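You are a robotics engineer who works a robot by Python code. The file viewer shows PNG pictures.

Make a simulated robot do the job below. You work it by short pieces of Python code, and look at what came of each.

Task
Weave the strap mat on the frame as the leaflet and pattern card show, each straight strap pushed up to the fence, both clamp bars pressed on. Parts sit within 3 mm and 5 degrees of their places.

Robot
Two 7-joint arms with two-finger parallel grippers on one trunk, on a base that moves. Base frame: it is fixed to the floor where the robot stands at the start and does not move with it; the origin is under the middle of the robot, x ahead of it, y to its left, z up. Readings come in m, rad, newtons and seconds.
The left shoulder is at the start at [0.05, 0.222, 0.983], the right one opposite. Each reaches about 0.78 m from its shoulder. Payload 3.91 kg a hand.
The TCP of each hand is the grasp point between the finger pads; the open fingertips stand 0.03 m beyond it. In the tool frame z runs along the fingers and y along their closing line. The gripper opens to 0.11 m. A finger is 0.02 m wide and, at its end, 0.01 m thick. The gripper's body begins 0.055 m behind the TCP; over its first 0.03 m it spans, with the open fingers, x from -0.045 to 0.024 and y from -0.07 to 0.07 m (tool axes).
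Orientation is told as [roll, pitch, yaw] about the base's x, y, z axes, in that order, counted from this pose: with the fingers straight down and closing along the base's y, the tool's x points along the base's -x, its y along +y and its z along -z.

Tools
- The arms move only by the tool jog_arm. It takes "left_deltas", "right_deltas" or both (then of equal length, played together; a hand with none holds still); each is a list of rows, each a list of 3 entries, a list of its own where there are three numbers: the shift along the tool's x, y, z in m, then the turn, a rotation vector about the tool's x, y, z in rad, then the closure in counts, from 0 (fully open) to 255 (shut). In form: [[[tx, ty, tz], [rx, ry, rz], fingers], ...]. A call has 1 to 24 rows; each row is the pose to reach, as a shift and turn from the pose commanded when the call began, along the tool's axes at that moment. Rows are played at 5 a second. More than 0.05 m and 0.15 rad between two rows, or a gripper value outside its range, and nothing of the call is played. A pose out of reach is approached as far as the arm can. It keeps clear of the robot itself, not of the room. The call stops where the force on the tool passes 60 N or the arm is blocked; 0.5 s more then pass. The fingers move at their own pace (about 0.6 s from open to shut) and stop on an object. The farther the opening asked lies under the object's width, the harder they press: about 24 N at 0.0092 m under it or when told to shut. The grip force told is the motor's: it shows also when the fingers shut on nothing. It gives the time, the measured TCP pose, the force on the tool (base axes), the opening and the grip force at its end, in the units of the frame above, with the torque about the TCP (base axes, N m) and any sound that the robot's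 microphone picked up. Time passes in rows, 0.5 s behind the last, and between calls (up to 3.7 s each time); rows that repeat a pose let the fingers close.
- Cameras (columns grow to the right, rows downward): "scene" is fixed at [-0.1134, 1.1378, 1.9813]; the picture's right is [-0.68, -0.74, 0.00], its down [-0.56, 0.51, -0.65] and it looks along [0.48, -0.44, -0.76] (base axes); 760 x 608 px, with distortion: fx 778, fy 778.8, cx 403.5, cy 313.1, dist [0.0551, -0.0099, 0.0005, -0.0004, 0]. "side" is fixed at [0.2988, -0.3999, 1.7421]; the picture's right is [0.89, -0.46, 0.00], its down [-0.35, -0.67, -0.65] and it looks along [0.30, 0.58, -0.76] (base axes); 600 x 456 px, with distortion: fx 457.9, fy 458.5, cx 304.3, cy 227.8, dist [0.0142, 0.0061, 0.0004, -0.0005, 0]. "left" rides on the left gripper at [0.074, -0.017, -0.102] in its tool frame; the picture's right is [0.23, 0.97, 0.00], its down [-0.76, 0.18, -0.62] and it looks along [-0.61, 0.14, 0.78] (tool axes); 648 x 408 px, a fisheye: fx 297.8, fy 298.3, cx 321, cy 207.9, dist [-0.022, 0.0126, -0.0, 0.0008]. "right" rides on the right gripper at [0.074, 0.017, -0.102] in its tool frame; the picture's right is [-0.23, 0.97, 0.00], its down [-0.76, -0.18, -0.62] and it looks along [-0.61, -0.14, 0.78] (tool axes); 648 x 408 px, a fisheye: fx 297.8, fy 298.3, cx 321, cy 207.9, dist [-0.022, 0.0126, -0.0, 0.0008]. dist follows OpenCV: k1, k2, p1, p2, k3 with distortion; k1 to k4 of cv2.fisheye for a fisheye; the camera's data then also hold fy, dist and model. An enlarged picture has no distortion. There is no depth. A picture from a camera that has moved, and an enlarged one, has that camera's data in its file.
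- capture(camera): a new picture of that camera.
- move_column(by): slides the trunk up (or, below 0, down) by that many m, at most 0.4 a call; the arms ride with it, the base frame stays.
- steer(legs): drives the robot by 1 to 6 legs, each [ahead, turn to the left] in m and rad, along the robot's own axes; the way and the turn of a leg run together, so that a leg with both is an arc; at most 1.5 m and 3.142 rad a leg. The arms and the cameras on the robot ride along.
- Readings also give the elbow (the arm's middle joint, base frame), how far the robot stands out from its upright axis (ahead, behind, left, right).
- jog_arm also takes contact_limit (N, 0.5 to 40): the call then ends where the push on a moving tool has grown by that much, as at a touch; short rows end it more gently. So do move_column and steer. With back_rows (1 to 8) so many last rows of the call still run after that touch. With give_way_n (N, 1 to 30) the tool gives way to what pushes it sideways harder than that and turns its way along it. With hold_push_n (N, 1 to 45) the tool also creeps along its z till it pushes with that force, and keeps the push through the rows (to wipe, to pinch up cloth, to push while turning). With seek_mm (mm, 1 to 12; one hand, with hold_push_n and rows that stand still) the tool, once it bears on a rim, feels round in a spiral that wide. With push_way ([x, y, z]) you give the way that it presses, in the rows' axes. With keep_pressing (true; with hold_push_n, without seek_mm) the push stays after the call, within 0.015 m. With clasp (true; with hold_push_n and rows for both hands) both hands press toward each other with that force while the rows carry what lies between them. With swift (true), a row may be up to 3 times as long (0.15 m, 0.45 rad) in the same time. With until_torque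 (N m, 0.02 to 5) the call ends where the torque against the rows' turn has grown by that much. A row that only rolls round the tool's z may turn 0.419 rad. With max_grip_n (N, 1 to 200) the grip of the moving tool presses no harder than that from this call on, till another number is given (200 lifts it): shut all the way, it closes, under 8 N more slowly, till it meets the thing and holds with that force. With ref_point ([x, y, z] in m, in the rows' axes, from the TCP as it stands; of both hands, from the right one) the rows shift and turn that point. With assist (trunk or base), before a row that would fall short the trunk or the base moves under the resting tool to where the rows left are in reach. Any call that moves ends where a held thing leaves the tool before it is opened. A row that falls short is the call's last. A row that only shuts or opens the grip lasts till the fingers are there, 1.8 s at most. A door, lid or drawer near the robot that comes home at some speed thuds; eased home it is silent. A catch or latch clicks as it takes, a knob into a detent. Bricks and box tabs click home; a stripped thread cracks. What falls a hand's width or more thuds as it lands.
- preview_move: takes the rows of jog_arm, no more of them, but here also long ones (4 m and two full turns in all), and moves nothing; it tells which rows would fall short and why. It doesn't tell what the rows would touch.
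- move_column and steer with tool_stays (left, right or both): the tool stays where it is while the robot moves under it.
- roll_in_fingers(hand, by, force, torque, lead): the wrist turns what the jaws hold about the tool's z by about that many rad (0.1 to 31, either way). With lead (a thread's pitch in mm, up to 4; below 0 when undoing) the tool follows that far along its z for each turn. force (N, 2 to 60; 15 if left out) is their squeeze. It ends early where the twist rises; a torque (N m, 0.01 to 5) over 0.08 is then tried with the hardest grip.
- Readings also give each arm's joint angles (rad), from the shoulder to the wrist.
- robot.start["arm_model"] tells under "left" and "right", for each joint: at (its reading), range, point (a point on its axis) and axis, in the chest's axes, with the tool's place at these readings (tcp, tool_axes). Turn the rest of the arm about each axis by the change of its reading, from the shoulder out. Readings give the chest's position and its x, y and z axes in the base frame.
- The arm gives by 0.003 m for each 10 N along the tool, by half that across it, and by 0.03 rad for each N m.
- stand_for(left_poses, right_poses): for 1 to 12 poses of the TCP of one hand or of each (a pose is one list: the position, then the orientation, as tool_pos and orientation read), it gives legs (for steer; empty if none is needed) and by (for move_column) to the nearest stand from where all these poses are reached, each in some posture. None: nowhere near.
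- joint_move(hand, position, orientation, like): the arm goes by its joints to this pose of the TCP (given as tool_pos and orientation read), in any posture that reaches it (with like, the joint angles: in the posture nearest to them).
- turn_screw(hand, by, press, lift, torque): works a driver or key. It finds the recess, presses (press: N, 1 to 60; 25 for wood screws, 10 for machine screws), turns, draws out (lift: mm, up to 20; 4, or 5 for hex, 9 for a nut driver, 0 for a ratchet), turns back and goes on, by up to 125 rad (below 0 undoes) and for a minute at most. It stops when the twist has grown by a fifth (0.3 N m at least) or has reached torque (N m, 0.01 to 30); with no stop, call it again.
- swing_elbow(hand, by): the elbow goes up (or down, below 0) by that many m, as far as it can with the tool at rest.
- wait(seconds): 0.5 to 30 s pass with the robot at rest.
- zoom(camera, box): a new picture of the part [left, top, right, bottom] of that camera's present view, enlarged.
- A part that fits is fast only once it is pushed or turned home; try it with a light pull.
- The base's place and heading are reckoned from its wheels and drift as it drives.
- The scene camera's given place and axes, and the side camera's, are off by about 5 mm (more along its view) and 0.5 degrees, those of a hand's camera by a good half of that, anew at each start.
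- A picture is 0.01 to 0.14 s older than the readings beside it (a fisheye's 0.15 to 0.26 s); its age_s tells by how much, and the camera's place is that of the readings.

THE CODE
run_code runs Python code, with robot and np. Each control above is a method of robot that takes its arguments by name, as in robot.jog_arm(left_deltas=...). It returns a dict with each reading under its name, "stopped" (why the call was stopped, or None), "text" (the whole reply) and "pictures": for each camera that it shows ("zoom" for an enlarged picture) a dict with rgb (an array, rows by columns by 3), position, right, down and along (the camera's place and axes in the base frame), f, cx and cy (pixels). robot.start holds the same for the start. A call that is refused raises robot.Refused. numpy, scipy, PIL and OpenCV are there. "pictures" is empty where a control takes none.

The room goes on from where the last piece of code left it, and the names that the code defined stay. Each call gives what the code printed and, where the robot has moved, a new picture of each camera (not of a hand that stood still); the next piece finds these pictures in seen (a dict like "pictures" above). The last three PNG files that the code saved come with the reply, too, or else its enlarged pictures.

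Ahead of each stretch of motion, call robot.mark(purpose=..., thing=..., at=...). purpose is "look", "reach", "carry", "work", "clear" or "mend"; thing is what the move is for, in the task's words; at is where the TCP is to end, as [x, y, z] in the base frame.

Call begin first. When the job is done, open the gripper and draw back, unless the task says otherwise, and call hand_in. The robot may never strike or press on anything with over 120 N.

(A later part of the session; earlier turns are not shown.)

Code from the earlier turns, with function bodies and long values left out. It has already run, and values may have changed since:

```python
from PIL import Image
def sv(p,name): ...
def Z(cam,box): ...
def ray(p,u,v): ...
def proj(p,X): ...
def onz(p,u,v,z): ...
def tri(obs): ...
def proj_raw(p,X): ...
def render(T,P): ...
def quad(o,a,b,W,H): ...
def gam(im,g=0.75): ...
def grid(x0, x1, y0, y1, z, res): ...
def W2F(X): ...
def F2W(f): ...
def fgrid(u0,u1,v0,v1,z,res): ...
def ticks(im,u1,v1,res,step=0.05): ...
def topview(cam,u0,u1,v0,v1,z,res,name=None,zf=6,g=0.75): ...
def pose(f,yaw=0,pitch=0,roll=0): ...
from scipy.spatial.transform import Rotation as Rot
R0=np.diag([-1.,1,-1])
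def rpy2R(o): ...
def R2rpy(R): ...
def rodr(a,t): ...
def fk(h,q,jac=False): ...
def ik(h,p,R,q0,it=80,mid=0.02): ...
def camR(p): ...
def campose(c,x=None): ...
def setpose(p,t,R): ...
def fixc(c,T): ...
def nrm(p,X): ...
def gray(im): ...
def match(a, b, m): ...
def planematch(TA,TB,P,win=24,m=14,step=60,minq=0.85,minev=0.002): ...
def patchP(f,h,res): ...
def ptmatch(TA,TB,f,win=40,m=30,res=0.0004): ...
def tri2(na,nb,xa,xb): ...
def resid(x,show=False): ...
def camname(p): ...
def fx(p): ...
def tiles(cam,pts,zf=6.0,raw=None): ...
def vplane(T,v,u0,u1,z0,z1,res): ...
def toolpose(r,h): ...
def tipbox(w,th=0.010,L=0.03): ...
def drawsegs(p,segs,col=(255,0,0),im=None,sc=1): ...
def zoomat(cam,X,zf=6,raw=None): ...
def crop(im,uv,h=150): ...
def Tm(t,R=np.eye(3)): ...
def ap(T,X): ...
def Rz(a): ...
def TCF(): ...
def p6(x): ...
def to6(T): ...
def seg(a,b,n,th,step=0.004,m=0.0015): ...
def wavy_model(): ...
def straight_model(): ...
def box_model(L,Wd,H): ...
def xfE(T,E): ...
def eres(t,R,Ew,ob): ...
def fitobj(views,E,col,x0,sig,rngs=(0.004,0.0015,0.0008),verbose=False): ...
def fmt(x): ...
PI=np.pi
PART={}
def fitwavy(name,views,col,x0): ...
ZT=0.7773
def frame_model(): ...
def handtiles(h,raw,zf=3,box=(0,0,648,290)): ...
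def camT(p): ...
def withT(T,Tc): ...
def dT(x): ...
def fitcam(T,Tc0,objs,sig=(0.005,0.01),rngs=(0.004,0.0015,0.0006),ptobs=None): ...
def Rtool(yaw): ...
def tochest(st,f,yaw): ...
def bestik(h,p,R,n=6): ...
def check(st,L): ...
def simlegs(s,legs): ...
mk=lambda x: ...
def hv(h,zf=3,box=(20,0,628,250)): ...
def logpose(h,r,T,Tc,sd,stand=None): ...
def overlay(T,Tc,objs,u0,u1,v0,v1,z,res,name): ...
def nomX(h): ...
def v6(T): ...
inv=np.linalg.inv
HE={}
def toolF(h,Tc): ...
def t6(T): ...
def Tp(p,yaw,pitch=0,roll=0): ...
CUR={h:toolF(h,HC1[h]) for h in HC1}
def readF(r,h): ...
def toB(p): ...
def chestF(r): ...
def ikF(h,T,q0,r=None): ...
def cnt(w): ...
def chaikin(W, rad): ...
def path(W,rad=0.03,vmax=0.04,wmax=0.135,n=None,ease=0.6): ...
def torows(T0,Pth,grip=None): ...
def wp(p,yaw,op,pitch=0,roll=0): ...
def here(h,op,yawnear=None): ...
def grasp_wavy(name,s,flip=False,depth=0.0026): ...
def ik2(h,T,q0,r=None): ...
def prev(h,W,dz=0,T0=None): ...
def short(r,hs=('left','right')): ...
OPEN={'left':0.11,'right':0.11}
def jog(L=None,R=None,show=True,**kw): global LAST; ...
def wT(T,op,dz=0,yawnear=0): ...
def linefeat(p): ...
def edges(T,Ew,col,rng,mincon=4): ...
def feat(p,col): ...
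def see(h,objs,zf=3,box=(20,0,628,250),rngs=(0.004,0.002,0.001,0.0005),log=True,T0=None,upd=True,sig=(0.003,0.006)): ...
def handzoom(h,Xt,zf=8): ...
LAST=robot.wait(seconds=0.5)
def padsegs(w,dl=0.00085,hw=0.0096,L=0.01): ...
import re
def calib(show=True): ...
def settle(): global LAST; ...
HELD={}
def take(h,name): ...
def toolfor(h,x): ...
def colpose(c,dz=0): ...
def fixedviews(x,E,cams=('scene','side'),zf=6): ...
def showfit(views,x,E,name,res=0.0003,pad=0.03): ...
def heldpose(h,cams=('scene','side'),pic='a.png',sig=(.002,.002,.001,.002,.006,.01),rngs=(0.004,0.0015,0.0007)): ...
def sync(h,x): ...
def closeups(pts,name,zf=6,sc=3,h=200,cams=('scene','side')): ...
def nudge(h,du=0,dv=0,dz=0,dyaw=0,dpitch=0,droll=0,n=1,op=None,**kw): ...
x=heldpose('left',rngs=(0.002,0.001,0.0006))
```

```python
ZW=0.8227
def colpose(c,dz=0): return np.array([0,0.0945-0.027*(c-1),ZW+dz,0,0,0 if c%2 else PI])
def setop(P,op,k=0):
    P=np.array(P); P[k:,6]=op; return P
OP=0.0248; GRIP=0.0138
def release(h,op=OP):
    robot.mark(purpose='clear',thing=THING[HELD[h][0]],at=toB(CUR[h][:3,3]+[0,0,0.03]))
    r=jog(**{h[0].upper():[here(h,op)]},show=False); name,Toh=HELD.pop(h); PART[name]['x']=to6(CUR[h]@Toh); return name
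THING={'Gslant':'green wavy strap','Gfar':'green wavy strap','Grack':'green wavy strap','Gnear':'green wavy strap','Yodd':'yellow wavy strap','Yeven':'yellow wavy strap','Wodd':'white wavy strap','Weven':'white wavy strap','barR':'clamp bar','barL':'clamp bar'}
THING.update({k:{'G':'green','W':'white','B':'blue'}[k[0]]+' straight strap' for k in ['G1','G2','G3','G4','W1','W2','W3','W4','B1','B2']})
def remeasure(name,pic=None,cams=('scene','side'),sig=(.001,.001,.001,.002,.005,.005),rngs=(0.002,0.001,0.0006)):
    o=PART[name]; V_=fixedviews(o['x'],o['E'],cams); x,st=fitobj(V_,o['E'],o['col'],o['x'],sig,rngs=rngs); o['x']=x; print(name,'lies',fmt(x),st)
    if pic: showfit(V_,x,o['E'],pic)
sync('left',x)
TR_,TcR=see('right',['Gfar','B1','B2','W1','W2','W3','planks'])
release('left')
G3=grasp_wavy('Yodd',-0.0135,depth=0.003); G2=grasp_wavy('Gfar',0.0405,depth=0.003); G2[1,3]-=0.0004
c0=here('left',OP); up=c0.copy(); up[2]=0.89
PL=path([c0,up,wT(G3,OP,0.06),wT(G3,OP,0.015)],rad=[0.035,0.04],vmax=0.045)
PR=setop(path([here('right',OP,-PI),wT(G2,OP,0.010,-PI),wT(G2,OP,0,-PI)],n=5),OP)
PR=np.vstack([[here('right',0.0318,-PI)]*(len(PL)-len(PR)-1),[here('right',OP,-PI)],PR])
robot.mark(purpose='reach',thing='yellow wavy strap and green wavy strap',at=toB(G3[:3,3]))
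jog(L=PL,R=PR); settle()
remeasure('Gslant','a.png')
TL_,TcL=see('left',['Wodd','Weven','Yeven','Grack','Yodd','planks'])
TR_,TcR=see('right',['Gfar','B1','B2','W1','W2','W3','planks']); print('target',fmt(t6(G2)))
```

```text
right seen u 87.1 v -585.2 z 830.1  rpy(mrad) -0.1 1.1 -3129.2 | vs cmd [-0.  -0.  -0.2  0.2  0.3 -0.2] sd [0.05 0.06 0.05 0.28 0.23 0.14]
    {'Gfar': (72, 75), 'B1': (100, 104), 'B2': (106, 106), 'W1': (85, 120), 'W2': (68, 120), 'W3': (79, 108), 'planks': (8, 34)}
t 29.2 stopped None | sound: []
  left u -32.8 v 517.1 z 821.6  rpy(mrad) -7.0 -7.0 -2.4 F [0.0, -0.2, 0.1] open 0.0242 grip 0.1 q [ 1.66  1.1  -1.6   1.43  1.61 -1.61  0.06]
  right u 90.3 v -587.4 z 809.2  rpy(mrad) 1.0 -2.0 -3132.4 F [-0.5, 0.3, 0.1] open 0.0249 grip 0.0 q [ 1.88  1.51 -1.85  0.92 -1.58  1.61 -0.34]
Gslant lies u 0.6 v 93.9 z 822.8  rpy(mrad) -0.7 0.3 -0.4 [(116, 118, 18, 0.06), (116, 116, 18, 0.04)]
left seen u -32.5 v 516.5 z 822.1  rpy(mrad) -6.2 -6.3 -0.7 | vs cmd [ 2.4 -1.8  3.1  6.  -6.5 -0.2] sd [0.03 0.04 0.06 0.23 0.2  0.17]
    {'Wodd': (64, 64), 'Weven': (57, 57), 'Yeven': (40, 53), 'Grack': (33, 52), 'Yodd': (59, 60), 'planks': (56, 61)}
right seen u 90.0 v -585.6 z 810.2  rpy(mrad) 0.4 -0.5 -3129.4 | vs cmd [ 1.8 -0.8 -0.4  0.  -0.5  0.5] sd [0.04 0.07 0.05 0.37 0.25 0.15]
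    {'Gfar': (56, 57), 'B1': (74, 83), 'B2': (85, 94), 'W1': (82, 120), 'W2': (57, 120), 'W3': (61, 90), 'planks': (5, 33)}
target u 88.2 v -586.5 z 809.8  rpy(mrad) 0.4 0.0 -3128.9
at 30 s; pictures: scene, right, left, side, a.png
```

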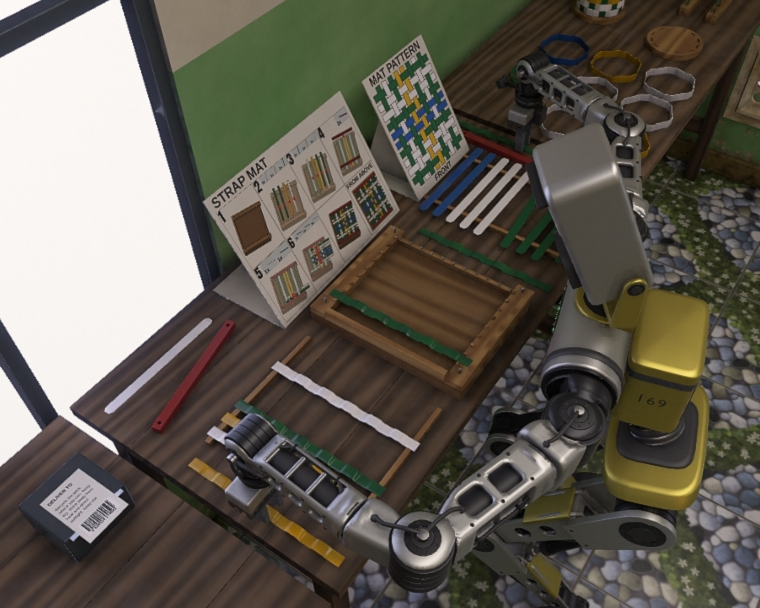

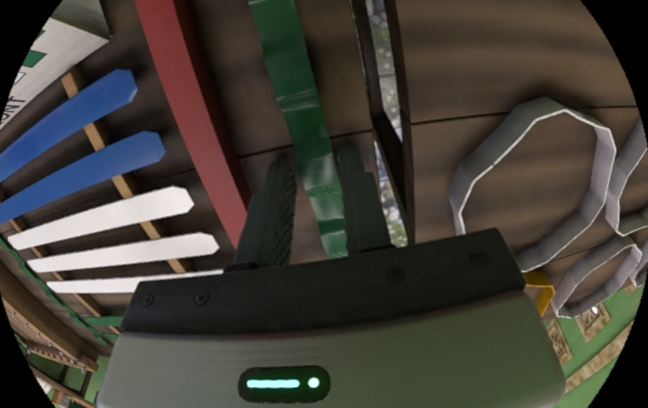

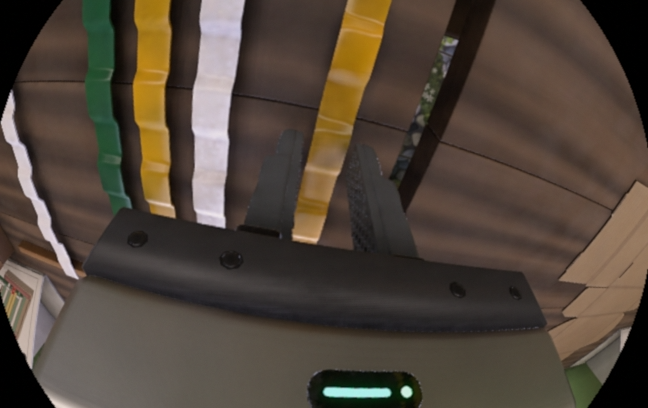

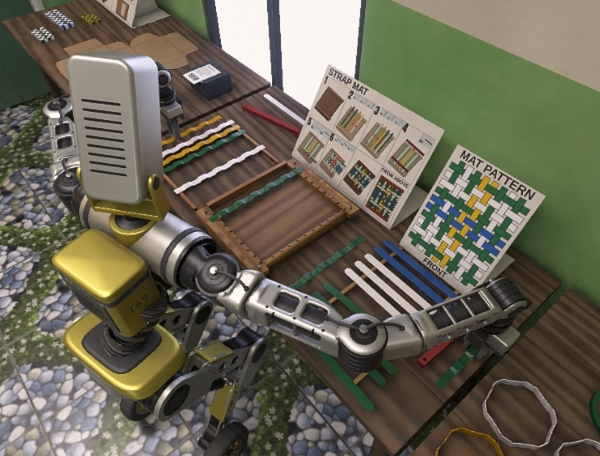

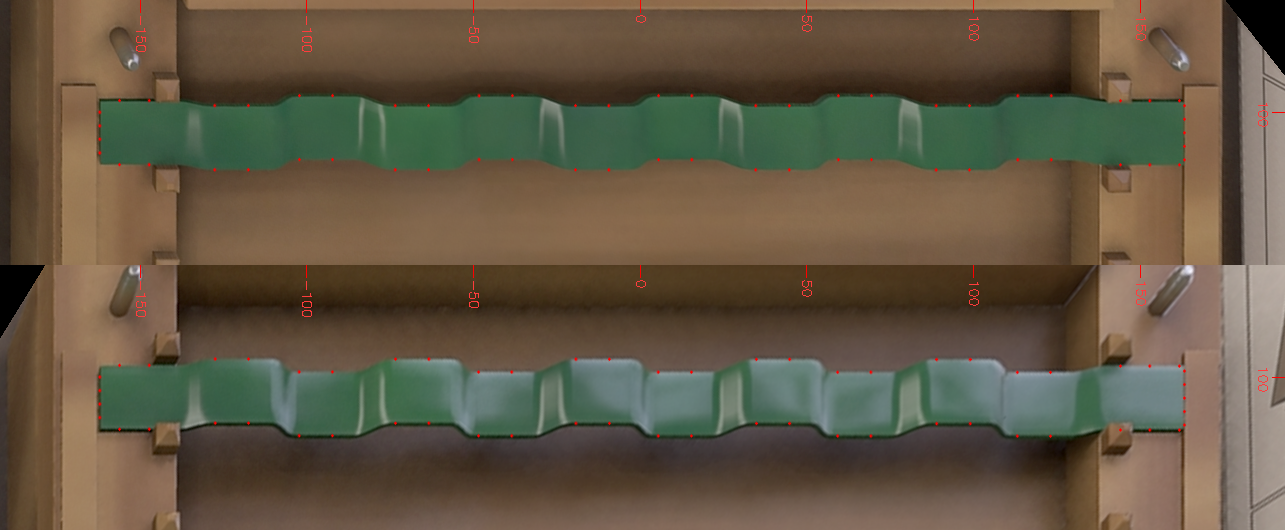

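```python
def blend(A_,B_,g): return A_@dT(v6(inv(A_)@B_)*g)
CMD={'left':blend(Tm(PL[-1][:3],rpy2R(PL[-1][3:6])),CUR['left'],0.6),'right':blend(G2,CUR['right'],0.6)}
def jog(L=None,R=None,show=True,**kw):
    global LAST
    P={h:np.array(p) for h,p in (('left',L),('right',R)) if p is not None}
    n=max(len(p) for p in P.values())
    for h in P: P[h]=np.vstack([P[h]]+[P[h][-1:]]*(n-len(P[h])))
    chunks=np.array_split(np.arange(n),int(np.ceil(n/24)))
    for c in chunks:
        r=robot.jog_arm(**{h+'_deltas':torows(CUR[h],P[h][c]) for h in P},**kw); LAST=r
        for h in P:
            w=P[h][c[-1]]; Tn=Tm(w[:3],rpy2R(w[3:6])); CMD[h]=CMD[h]@inv(CUR[h])@Tn; CUR[h]=Tn; OPEN[h]=w[6]
        if r['stopped'] or 'short' in r['text']:
            print('!!',r['stopped'],[l for l in r['text'].split('\n') if not re.match(r'^(left_|right_|time|trunk|robot x|stands|chest)',l)])
            for h in P: CUR[h]=readF(r,h); CMD[h]=CUR[h].copy()
            break
    if show: short(r,list(P))
    return r
def observe(h,T,g=0.4):
    print('   vs CMD',np.round((t6(T)-t6(CMD[h])+[0,0,0,0,0,PI])%[1e9,1e9,1e9,1e9,1e9,2*PI]*0+np.r_[T[:3,3]-CMD[h][:3,3],Rot.from_matrix(T[:3,:3]@CMD[h][:3,:3].T).as_rotvec()],4)*1e3)
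    CMD[h]=blend(CMD[h],T,g); CUR[h]=T
def far(h): CUR[h]=CMD[h].copy()
def see(h,objs,zf=3,box=(20,0,628,250),rngs=(0.004,0.002,0.001,0.0005),log=True,T0=None,sig=(0.003,0.006),g=0.4):
    T=hv(h,zf,box); Tc0=TCF()@(readF(LAST,h) if T0 is None else T0)@HE[h]
    Tc,st,sd=fitcam(T,Tc0,[PART[k] for k in objs],rngs=rngs,sig=sig)
    Tt=toolF(h,Tc); print(h,'seen',fmt(t6(Tt)),'sd',np.round(sd,2),' '.join('%s %d/%d'%(k,*s) for k,s in zip(objs,st)))
    if log: logpose(h,LAST,T,Tc,sd*2)
    observe(h,Tt,g); return T,Tc
def sync(h,x,g=0.4): observe(h,p6(x)@inv(HELD[h][1]),g)
def take(h,name):
    To=inv(CUR[h])@p6(PART[name]['x']); HELD[h]=(name,To); print(name,'in hand',fmt(to6(To@Tm([0,0,0],R0))))
robot.mark(purpose='reach',thing='green wavy strap and yellow wavy strap',at=toB(G3[:3,3]))
PL=path([here('left',OP),wT(G3,OP,0.007),wT(G3,OP)],n=3,rad=0.003)
jog(L=PL,R=[here('right',GRIP,-PI)]*3)
take('right','Gfar')
far('right'); Th=toolfor('right',colpose(3,0.010)); c0=here('right',GRIP,-PI); up=c0.copy(); up[2]=0.87
PR=path([c0,up,wp([-0.005,-0.50,0.89],-2.75,GRIP),wp([0.0,-0.2,0.89],-1.2,GRIP),wT(Th,GRIP,0.025),wT(Th,GRIP)],rad=[0.03,0.08,0.1,0.02],vmax=0.04,wmax=0.145); print(len(PR))
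ends=np.array([[ap(Tm(w[:3],rpy2R(w[3:6]))@HELD['right'][1],[s,0,0]) for s in (-0.163,0.163)] for w in PR]); print(np.round(ends.reshape(-1,6)[::2],3))
print(prev('right',PR[len(PR)%2^1::2]))
```

```text
t 30.8 stopped None | sound: []
  left u -28.6 v 520.0 z 810.0  rpy(mrad) 1.0 -2.0 -1.4 F [-0.6, 0.3, 0.2] open 0.0242 grip 0.1 q [ 1.63  1.09 -1.61  1.41  1.6  -1.59  0.05]
  right u 90.4 v -587.3 z 809.4  rpy(mrad) 1.0 -2.0 -3130.4 F [-0.7, 0.3, -0.5] open 0.0186 grip 11.7 q [ 1.88  1.51 -1.85  0.92 -1.58  1.61 -0.34]
Gfar in hand u 38.7 v 0.4 z 29.6  rpy(mrad) -0.0 0.5 -0.5
26
[[ 0.291 -0.584  0.796 -0.035 -0.588  0.796]
 [ 0.266 -0.543  0.846 -0.058 -0.578  0.845]
 [ 0.204 -0.438  0.856 -0.101 -0.553  0.856]
 [ 0.16  -0.331  0.86  -0.101 -0.527  0.86 ]
 [ 0.118 -0.236  0.861 -0.078 -0.496  0.86 ]
 [ 0.07  -0.154  0.861 -0.046 -0.458  0.86 ]
 [ 0.015 -0.086  0.861 -0.011 -0.411  0.86 ]
 [-0.039 -0.035  0.86   0.026 -0.354  0.86 ]
 [-0.088  0.002  0.86   0.064 -0.287  0.86 ]
 [-0.127  0.025  0.86   0.099 -0.21   0.859]
 [-0.153  0.037  0.859  0.13  -0.126  0.859]
 [-0.165  0.04   0.858  0.152 -0.037  0.858]
 [-0.163  0.041  0.848  0.163  0.04   0.848]]
every row is in reach
at 31 s; pictures: scene, right, left, side
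```

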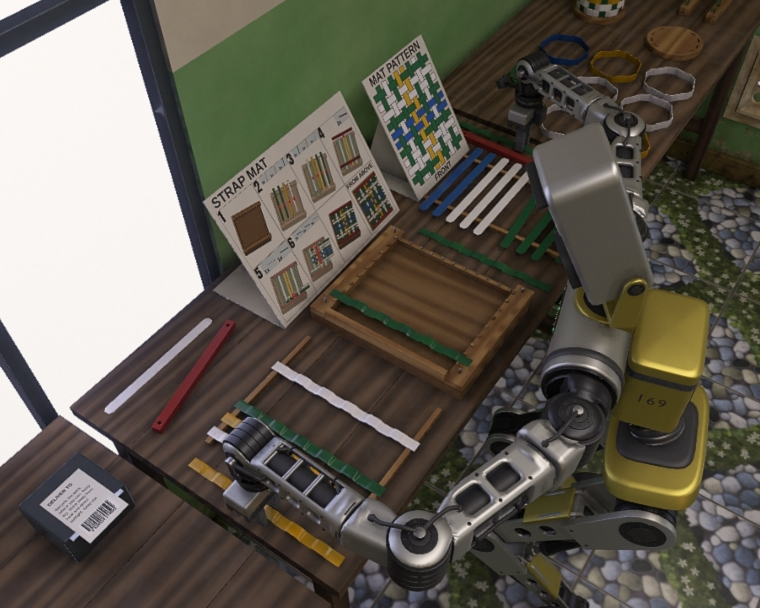

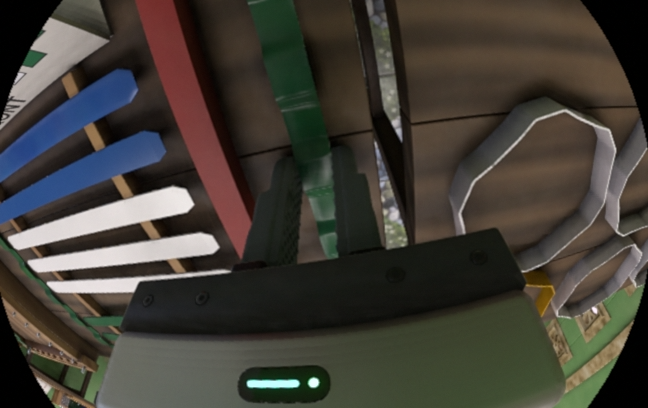

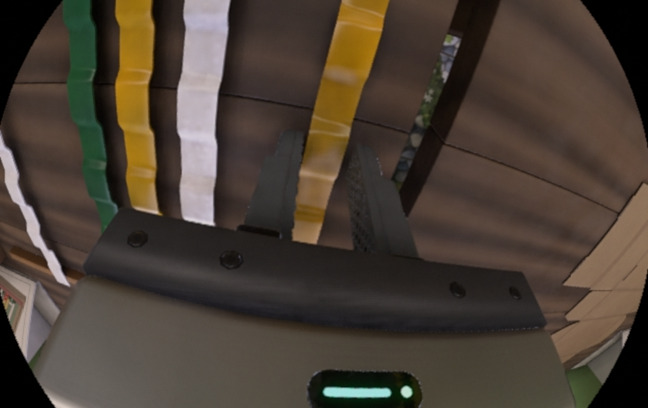

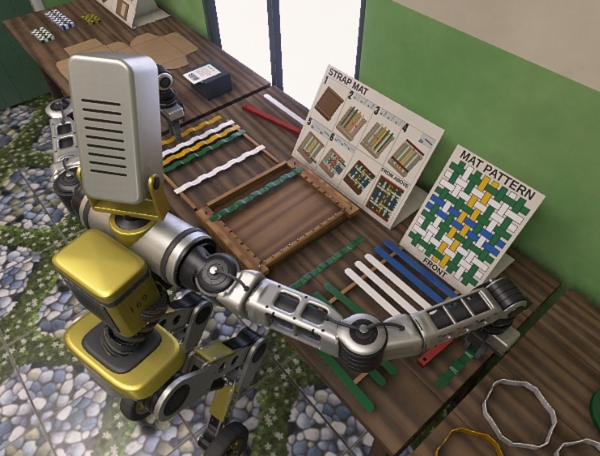

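```python
def cardclear(P,h,L=0.163):
    m=1
    for w in path(P,rad=0.001,vmax=0.008,wmax=0.03):
        Q=ap(Tm(w[:3],rpy2R(w[3:6]))@HELD[h][1],np.c_[np.linspace(-L,L,21),np.zeros(21),np.zeros(21)])
        for (va,vb,u0) in ((-0.508,-0.268,0.195),(-0.228,0.205,0.203)):
            dv=np.maximum(np.maximum(va-Q[:,1],Q[:,1]-vb),0); du=np.maximum((u0+0.566*(Q[:,2]-ZT)-Q[:,0])*0.87,0); m=min(m,np.hypot(du,dv).min())
    return m
PR=path([c0,up,wp([-0.015,-0.565,0.89],-2.85,GRIP),wp([0.0,-0.2,0.89],-1.2,GRIP),wT(Th,GRIP,0.025),wT(Th,GRIP)],rad=[0.03,0.06,0.1,0.02],vmax=0.04,wmax=0.145); print(len(PR),cardclear(PR,'right'))
t=prev('right',PR[len(PR)%2^1::2]); print(t)
assert 'every row' in t and cardclear(PR,'right')>0.02
robot.mark(purpose='carry',thing='green wavy strap',at=toB(toolfor('right',colpose(3))[:3,3]))
jog(R=PR); settle()
x=heldpose('right'); sync('right',x)
TL_,TcL=see('left',['Wodd','Weven','Yeven','Grack','Yodd','planks']); print(fmt(t6(G3)))
```

```text
26 0.02611695228023803
every row is in reach
t 36.7 stopped None | sound: []
  right u 39.3 v 40.7 z 860.5  rpy(mrad) 1.0 -4.0 0.6 F [-0.9, 0.1, 0.7] open 0.0186 grip 12.0 q [ 1.63  0.48 -1.42  1.73 -1.49  1.74 -1.61]
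Gfar held u 1.5 v 40.2 z 831.5  rpy(mrad) -6.2 -1.2 -3.8 [(101, 105, 18, 0.11), (86, 87, 9, 0.11)] | vs expected [ 1.5 -0.3 -1.2 -6.2 -1.2 -3.8]
   vs CMD [ 1.4 -0.2 -1.1 -6.2 -1.2 -3.8]
left seen u -29.1 v 519.1 z 810.3  rpy(mrad) 0.9 -1.7 -0.7 sd [0.03 0.05 0.06 0.26 0.23 0.19] Wodd 60/60 Weven 49/49 Yeven 26/47 Grack 28/48 Yodd 45/47 planks 52/54
   vs CMD [ 0.1  0.1 -1.1 -1.3 -4.5  0.2]
u -30.1 v 518.3 z 810.2  rpy(mrad) -0.2 0.2 -0.9
at 37 s; pictures: scene, right, side, a.png
```

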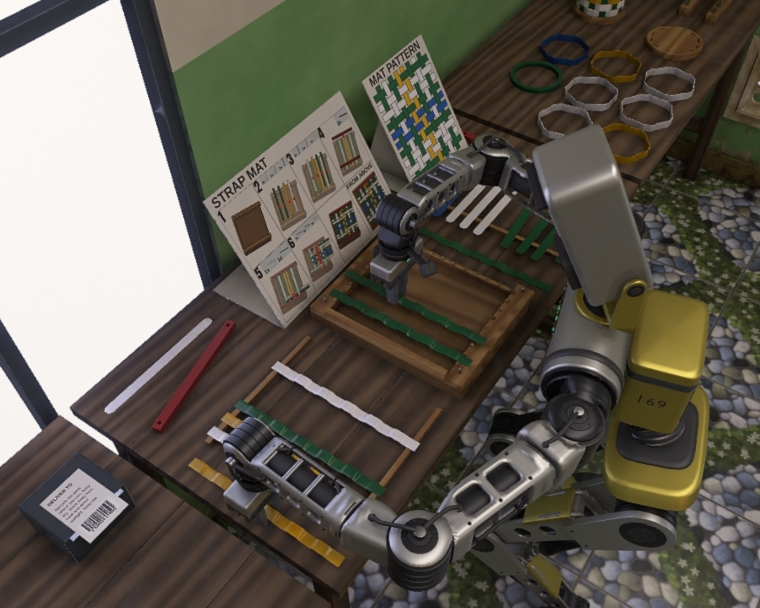

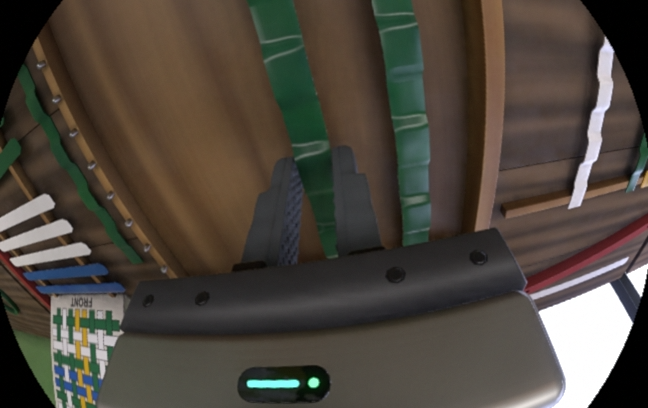

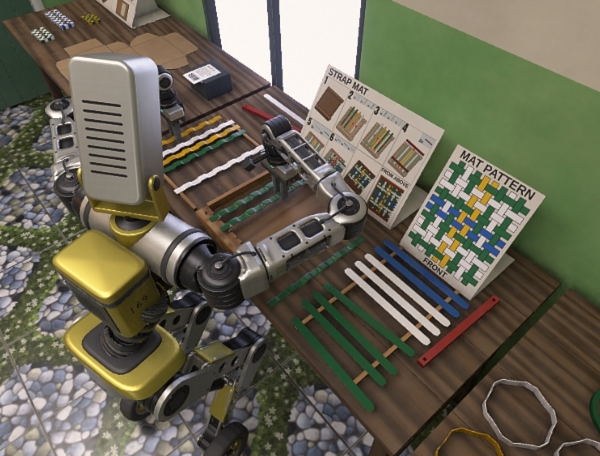

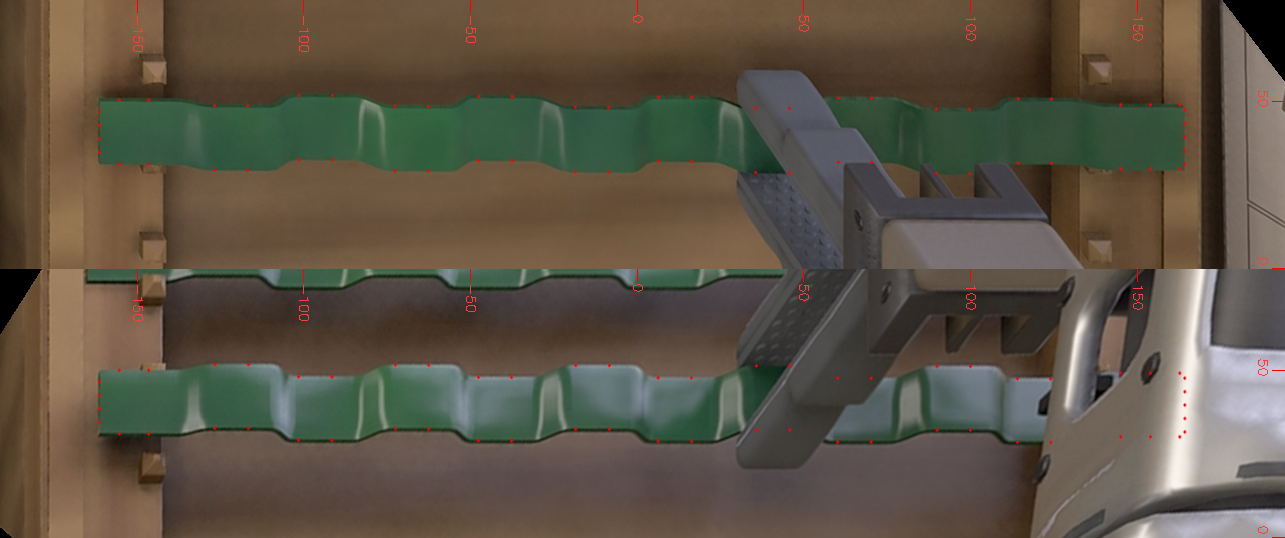

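```python
def moveheld(h,x,xt,n=2,gp=1.0,lead=0.6,**kw):
    """move so that the held part goes from measured x to xt (roll left as it is)"""
    xt=np.array(xt,float); xt[3]=x[3]; xt[4]=x[4]+gp*(xt[4]-x[4]); xt[5]=x[5]+((xt[5]-x[5]+PI)%(2*PI)-PI)
    yn=t6(CUR[h])[5]; rows=[]
    for i in range(1,n+1):
        f=min(1,i/n/lead); xi=x+(xt-x)*f; xi[2]=x[2]+(xt[2]-x[2])*(i/n); rows.append(wT(toolfor(h,xi),OPEN[h],0,yn))
    return jog(**{h[0].upper():np.array(rows)},**kw)
moveheld('right',x,colpose(3,0.0042))
x=heldpose('right',rngs=(0.002,0.001,0.0006),pic=None); sync('right',x)
def placeerr(x,c):
    e=x-colpose(c); e[5]=(e[5]+PI)%(2*PI)-PI; return np.round(e*1e3,1)
print(placeerr(x,3))
if abs(x[0])<0.0015 and abs(x[1]-colpose(3)[1])<0.0012:
    moveheld('right',x,colpose(3,-0.0001),gp=0.5)
    x=heldpose('right',rngs=(0.002,0.001,0.0006)); print(placeerr(x,3))
```

```text
t 37.9 stopped None | sound: []
  right u 37.1 v 39.4 z 855.8  rpy(mrad) -0.0 -2.0 4.6 F [0.2, 0.3, -0.1] open 0.0186 grip 12.2 q [ 1.62  0.48 -1.42  1.74 -1.5   1.73 -1.61]
Gfar held u -0.6 v 39.6 z 828.1  rpy(mrad) -7.1 -2.0 5.1 [(103, 106, 18, 0.1), (88, 88, 9, 0.08)] | vs expected [-0.6 -0.9  1.2 -0.9 -2.   5.1]
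   vs CMD [ 0.2 -0.9  0.6 -4.6 -2.7  2.8]
[-0.6 -0.9  5.4 -7.1 -2.   5.1]
t 38.6 stopped None | sound: []
  right u 38.2 v 39.4 z 853.8  rpy(mrad) 2.0 0.0 2.6 F [-1.0, 0.1, 3.4] open 0.0186 grip 11.7 q [ 1.62  0.48 -1.43  1.74 -1.5   1.73 -1.61]
Gfar held u -0.4 v 39.9 z 824.8  rpy(mrad) -10.2 13.6 1.0 [(105, 107, 18, 0.09), (87, 88, 9, 0.07)] | vs expected [-0.4 -0.6  2.2 -3.1 14.6  1. ]
[ -0.4  -0.6   2.1 -10.2  13.6   1. ]
at 39 s; pictures: scene, right, side, a.png
```

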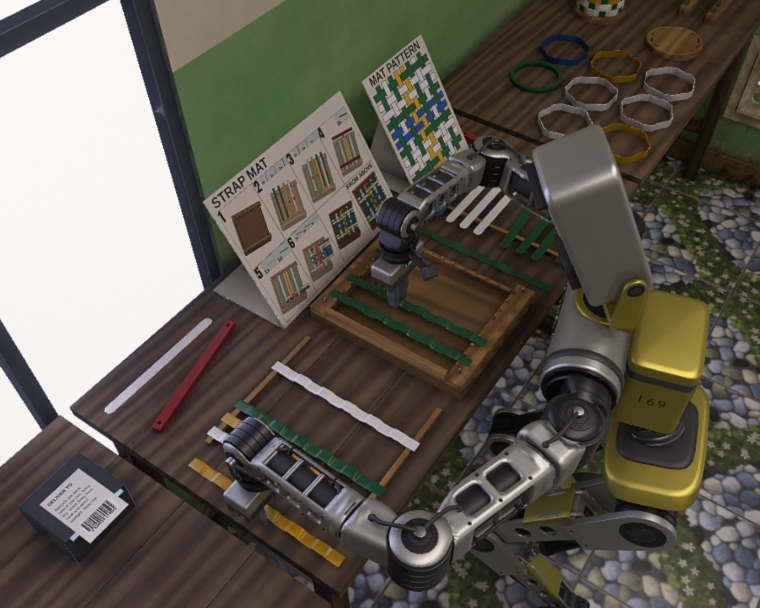

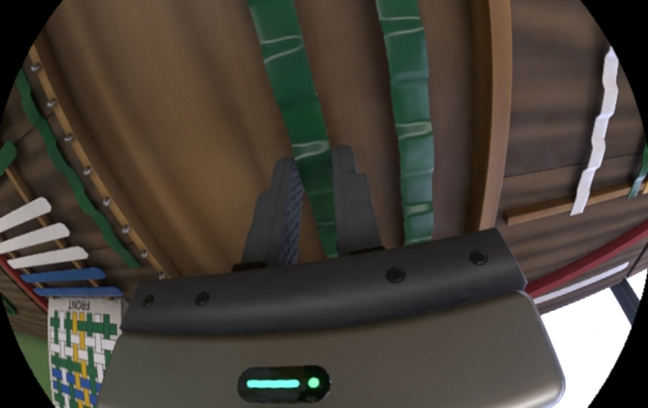

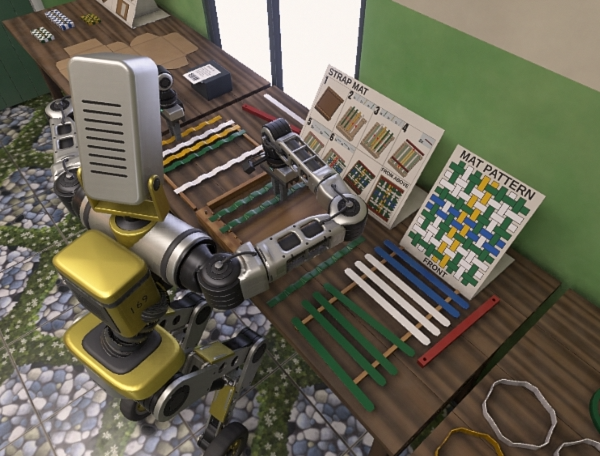

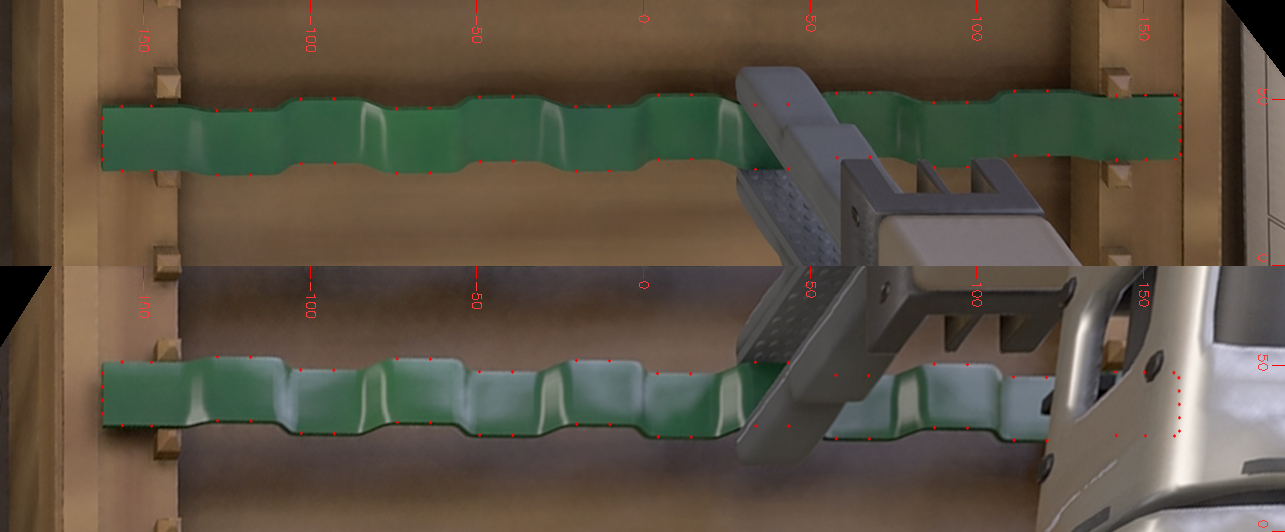

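```python
nudge('right',du=0.0003,dv=0.0007,dyaw=-0.0015); print(LAST['right_contact_force'])
x=heldpose('right',rngs=(0.003,0.001,0.0006),sig=(.002,.002,.002,.002,.02,.01)); print(placeerr(x,3))
```

```text
t 39.0 stopped None | sound: []
  right u 37.9 v 39.7 z 851.6  rpy(mrad) 2.0 -2.0 2.6 F [1.5, 1.3, 0.9] open 0.0186 grip 12.2 q [ 1.61  0.48 -1.43  1.75 -1.51  1.72 -1.61]
[1.5, 1.3, 0.9]
Gfar held u -0.1 v 40.1 z 822.7  rpy(mrad) -8.5 0.5 -0.7 [(103, 106, 18, 0.08), (87, 87, 9, 0.07)] | vs expected [-0.4 -1.2  0.1 -1.5  1.5  0.8]
[-0.1 -0.4  0.  -8.5  0.5 -0.7]
at 39 s; pictures: scene, side, a.png
```

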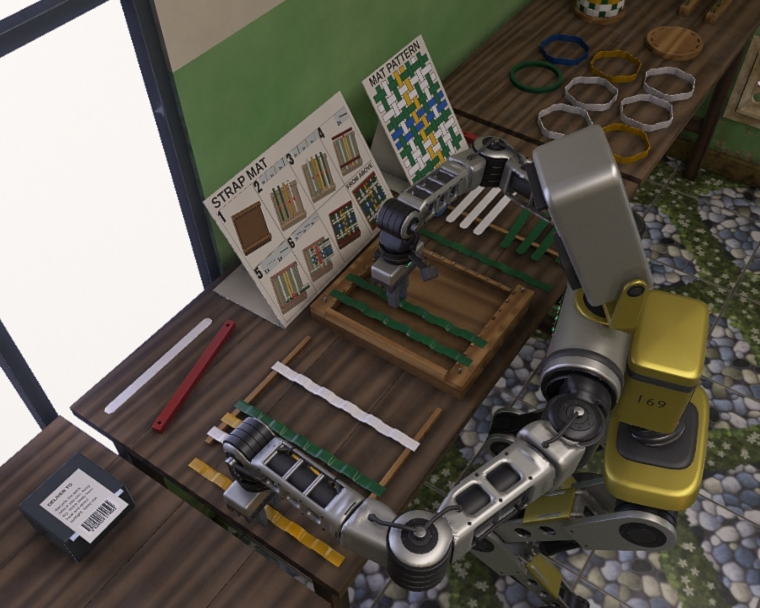

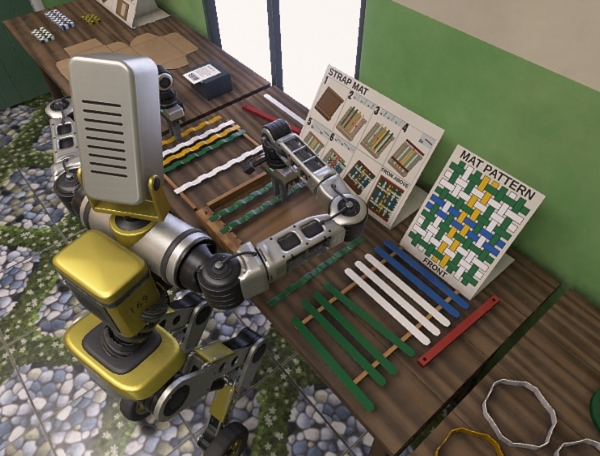

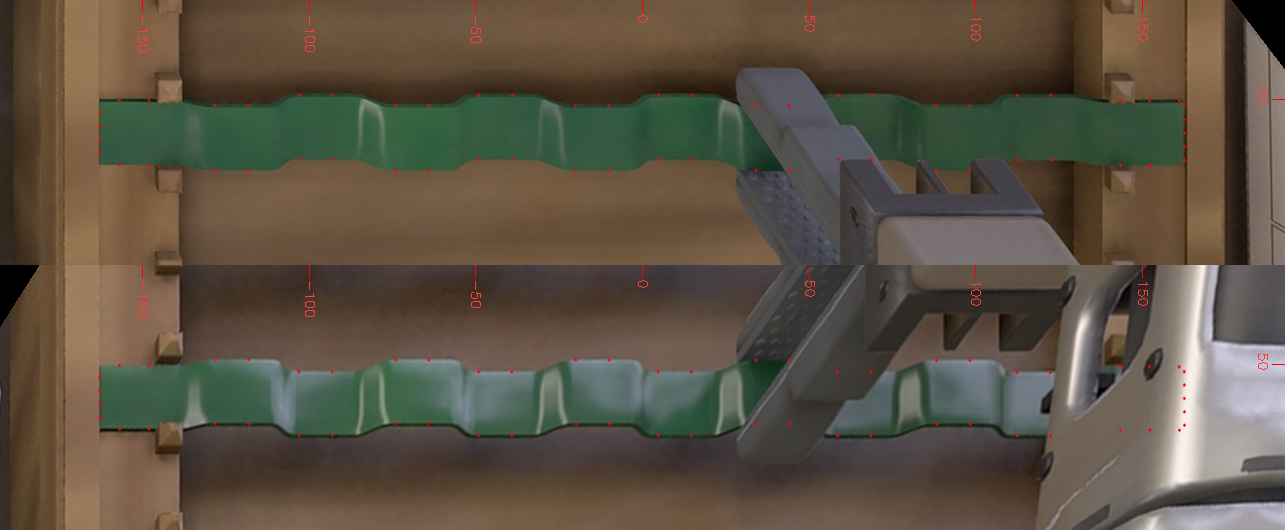

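```python
def letgo(h,x=None):
    name,Toh=HELD.pop(h); PART[name]['x']=to6(CUR[h]@Toh) if x is None else x; return name
def carry_wavy(h,c,zc=0.885,dz=0.009):
    far(h); Th=toolfor(h,colpose(c,dz)); c0=here(h,GRIP); up=c0.copy(); up[2]=zc
    return path([c0,up,wT(Th,GRIP,zc-Th[2,3]),wT(Th,GRIP)],rad=[0.035,0.02],vmax=0.04)
robot.mark(purpose='clear',thing='green wavy strap',at=toB([-0.012,-0.35,0.885]))
jog(L=[here('left',GRIP)]*2,R=[here('right',OP)]*2); letgo('right',x); take('left','Yodd')
far('right'); c0=here('right',OP); up=c0.copy(); up[2]=0.89
PR=path([c0,up,wp([-0.012,-0.35,0.885],0,OP)],rad=0.03,vmax=0.045)
PL=carry_wavy('left',5)
robot.mark(purpose='carry',thing='yellow wavy strap',at=toB(toolfor('left',colpose(5))[:3,3]))
jog(L=PL,R=PR); settle()
remeasure('Gfar')
x=heldpose('left'); sync('left',x); print(placeerr(x,5))
```

```text
t 39.8 stopped None | sound: []
  left u -28.5 v 520.0 z 810.4  rpy(mrad) -6.0 4.0 1.6 F [-0.3, -0.4, 0.7] open 0.0185 grip 13.6 q [ 1.66  1.08 -1.63  1.4   1.61 -1.59  0.05]
  right u 38.2 v 38.8 z 850.4  rpy(mrad) -2.0 3.0 -7.4 F [0.0, -0.5, 0.3] open 0.0245 grip 0.0 q [ 1.61  0.48 -1.43  1.74 -1.5   1.73 -1.6 ]
Yodd in hand u -12.5 v -0.9 z 29.3  rpy(mrad) 1.1 1.9 0.1
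t 43.6 stopped None | sound: []
  left u -12.6 v -13.7 z 857.7  rpy(mrad) -3.0 2.0 -2.4 F [0.0, 0.0, 0.3] open 0.0185 grip 12.5 q [ 1.79 -0.1  -1.59  1.44  1.8  -1.56  1.28]
  right u -14.3 v -352.6 z 882.1  rpy(mrad) 2.0 -1.0 1.6 F [0.7, -0.1, 0.3] open 0.0245 grip 0.1 q [ 1.67  1.77 -1.32  2.1  -1.41  1.88 -2.53]
Gfar lies u -0.3 v 40.1 z 822.8  rpy(mrad) -8.8 0.9 -0.8 [(82, 86, 18, 0.11), (87, 88, 18, 0.06)]
Yodd held u 1.2 v -13.0 z 829.6  rpy(mrad) -11.3 1.8 -1.8 [(85, 85, 18, 0.11), (83, 92, 13, 0.08)] | vs expected [  1.2   0.5  -2.1 -11.3   1.8  -1.8]
   vs CMD [  1.2   0.9  -2.1 -11.3   1.8  -1.8]
[  1.2   0.5   6.9 -11.3   1.8  -1.8]
at 44 s; pictures: scene, right, left, side, a.png
```

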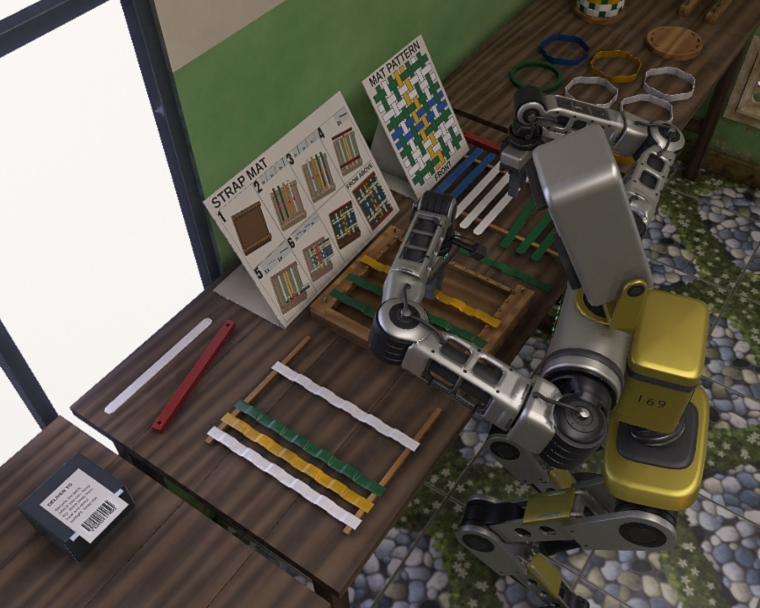

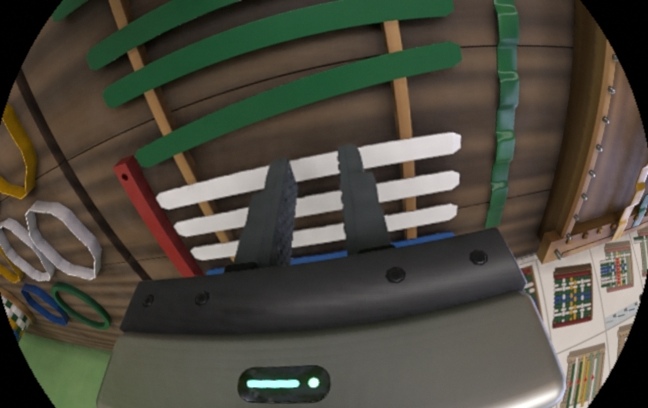

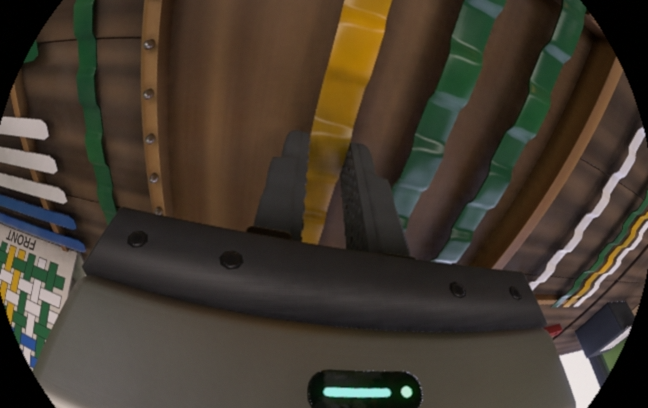

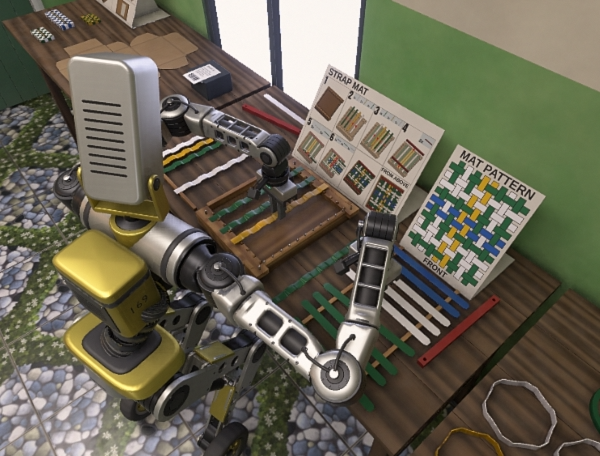

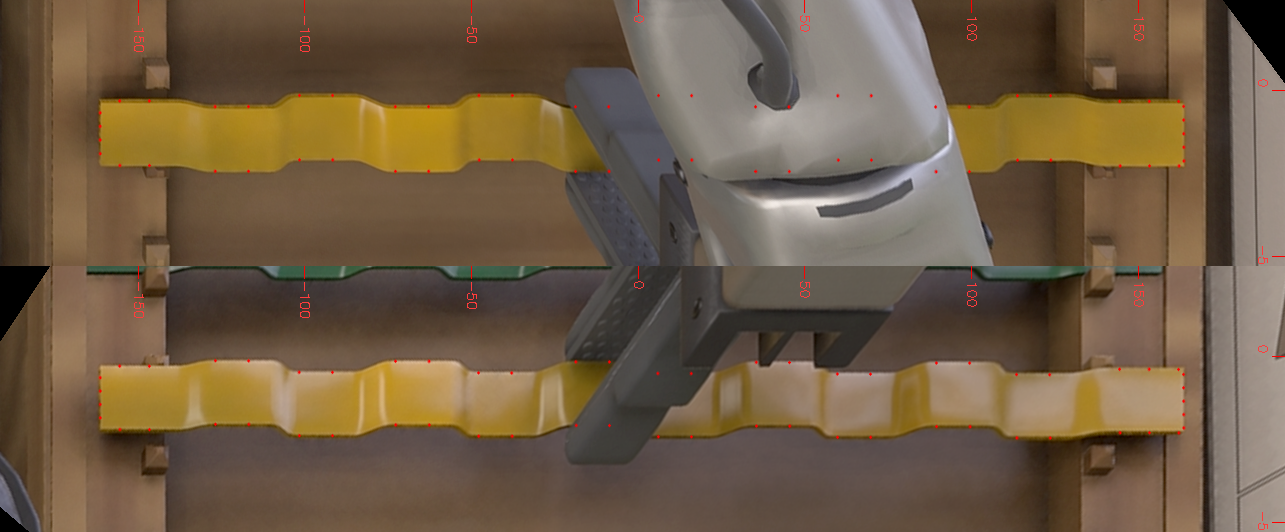

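```python
def sync(h,x,g=0.4):
    x=np.array(x); x[3]=to6(CUR[h]@HELD[h][1])[3]; observe(h,p6(x)@inv(HELD[h][1]),g); return x
def enderr(x,c):
    e=placeerr(x,c); sg=1 if c%2 else -1
    return e[0],e[1]-e[5]*0.1425,e[1]+e[5]*0.1425,e[2]+sg*e[4]*0.155,e[2]-sg*e[4]*0.155   # du, dv front, dv back, dz front, dz back
def seat_wavy(h,c,x,maxit=5):
    zc=x[2]-ZW
    for it in range(maxit):
        du,vf,vb,zf,zb=enderr(x,c); print('  err u %.1f  v front %.1f back %.1f  z front %.1f back %.1f'%(du,vf,vb,zf,zb),'F',LAST[h+'_contact_force'])
        if max(zf,zb)<0.45: print('  seated'); return x,True
        z=(zf+zb)/2e3; touching=(z-zc>0.0012 or abs(zf-zb)>2.0) and zc<0.003
        ok=max(abs(vf),abs(vb))<0.62 and abs(du)<1.0; inslot=max(zf,zb)<3.0
        if touching:
            if z-zc>0.005: return x,False
            e=placeerr(x,c)*1e-3; nudge(h,du=-e[0],dv=-e[1],dyaw=-e[5]*0.8,dz=(-0.0002-zc) if inslot else 0,show=False)
            if inslot: zc=-0.0002
        else:
            x=sync(h,x,0.15) if it else x
            zc=-0.0002 if (ok or inslot or (z<0.0056 and max(abs(vf),abs(vb))<1.0 and abs(du)<1.0)) else (0.0044 if z>0.0056 else 0.0016)
            xt=colpose(c,zc); e=x-xt; e[5]=(e[5]+PI)%(2*PI)-PI
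            xt[0]+=0.2*e[0]; xt[1]+=0.2*e[1]; xt[5]+=0.35*e[5]
            moveheld(h,x,xt,gp=0.5,show=False)
        x=heldpose(h,rngs=(0.003,0.001,0.0006),sig=(.002,.002,.002,.002,.02,.01),pic=None)
    du,vf,vb,zf,zb=enderr(x,c); print('  err u %.1f  v front %.1f back %.1f  z front %.1f back %.1f'%(du,vf,vb,zf,zb))
    return x,max(zf,zb)<0.45
x[3]=to6(CUR['left']@HELD['left'][1])[3]
x,ok=seat_wavy('left',5,x); short(LAST,['left'])
closeups([[-0.155,-0.0135,0.822],[0.155,-0.0135,0.822]],'b.png',sc=3,h=180)
```

```text
err u 1.2  v front 0.8 back 0.2  z front 7.2 back 6.6 F [-0.4, -0.4, -0.6]
Yodd held u 0.9 v -12.0 z 828.1  rpy(mrad) -11.9 1.6 -1.2 [(85, 85, 18, 0.11), (83, 91, 13, 0.09)] | vs expected [ 0.6  1.4  1.  -0.5  0.7 -0.6]
  err u 0.9  v front 1.7 back 1.3  z front 5.6 back 5.2 F [0.1, -0.7, -0.9]
   vs CMD [ 1.4  1.9 -0.2 -6.8  1.8 -1.7]
Yodd held u 0.1 v -12.7 z 824.3  rpy(mrad) -11.3 9.2 -1.1 [(76, 82, 18, 0.08), (77, 92, 13, 0.1)] | vs expected [-0.1  0.5  0.  -0.   8.4 -0.6]
  err u 0.1  v front 1.0 back 0.6  z front 3.0 back 0.2 F [-0.2, -1.0, -1.2]
Yodd held u -0.1 v -13.0 z 824.4  rpy(mrad) -10.9 3.6 1.2 [(77, 85, 18, 0.07), (75, 92, 12, 0.1)] | vs expected [-0.2  1.   0.1  0.4  2.7  0.7]
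  err u -0.1  v front 0.3 back 0.7  z front 2.3 back 1.1 F [0.3, -0.5, -0.3]
   vs CMD [ 1.1  2.6 -0.  -5.8  4.3 -0.7]
Yodd held u 0.0 v -13.2 z 823.5  rpy(mrad) -10.9 3.0 2.6 [(74, 84, 18, 0.09), (77, 93, 13, 0.11)] | vs expected [0.1 0.2 1.  0.4 1.2 2.2]
  err u 0.0  v front -0.1 back 0.7  z front 1.3 back 0.3 F [0.0, -0.2, 0.6]
   vs CMD [ 1.   2.4  1.  -4.9  4.9  1.6]
Yodd held u 0.1 v -13.2 z 822.7  rpy(mrad) -11.5 1.9 2.9 [(74, 84, 18, 0.1), (75, 92, 13, 0.13)] | vs expected [ 0.1  0.2  0.2 -0.2  0.4  2. ]
  err u 0.1  v front -0.1 back 0.7  z front 0.3 back -0.3
t 47.2 stopped None | sound: []
  left u -13.6 v -13.7 z 851.1  rpy(mrad) 1.0 -5.0 6.6 F [-2.1, 2.0, 3.2] open 0.0185 grip 12.3 q [ 1.78 -0.1  -1.6   1.46  1.78 -1.55  1.3 ]
at 47 s; pictures: scene, left, side, b.png
```

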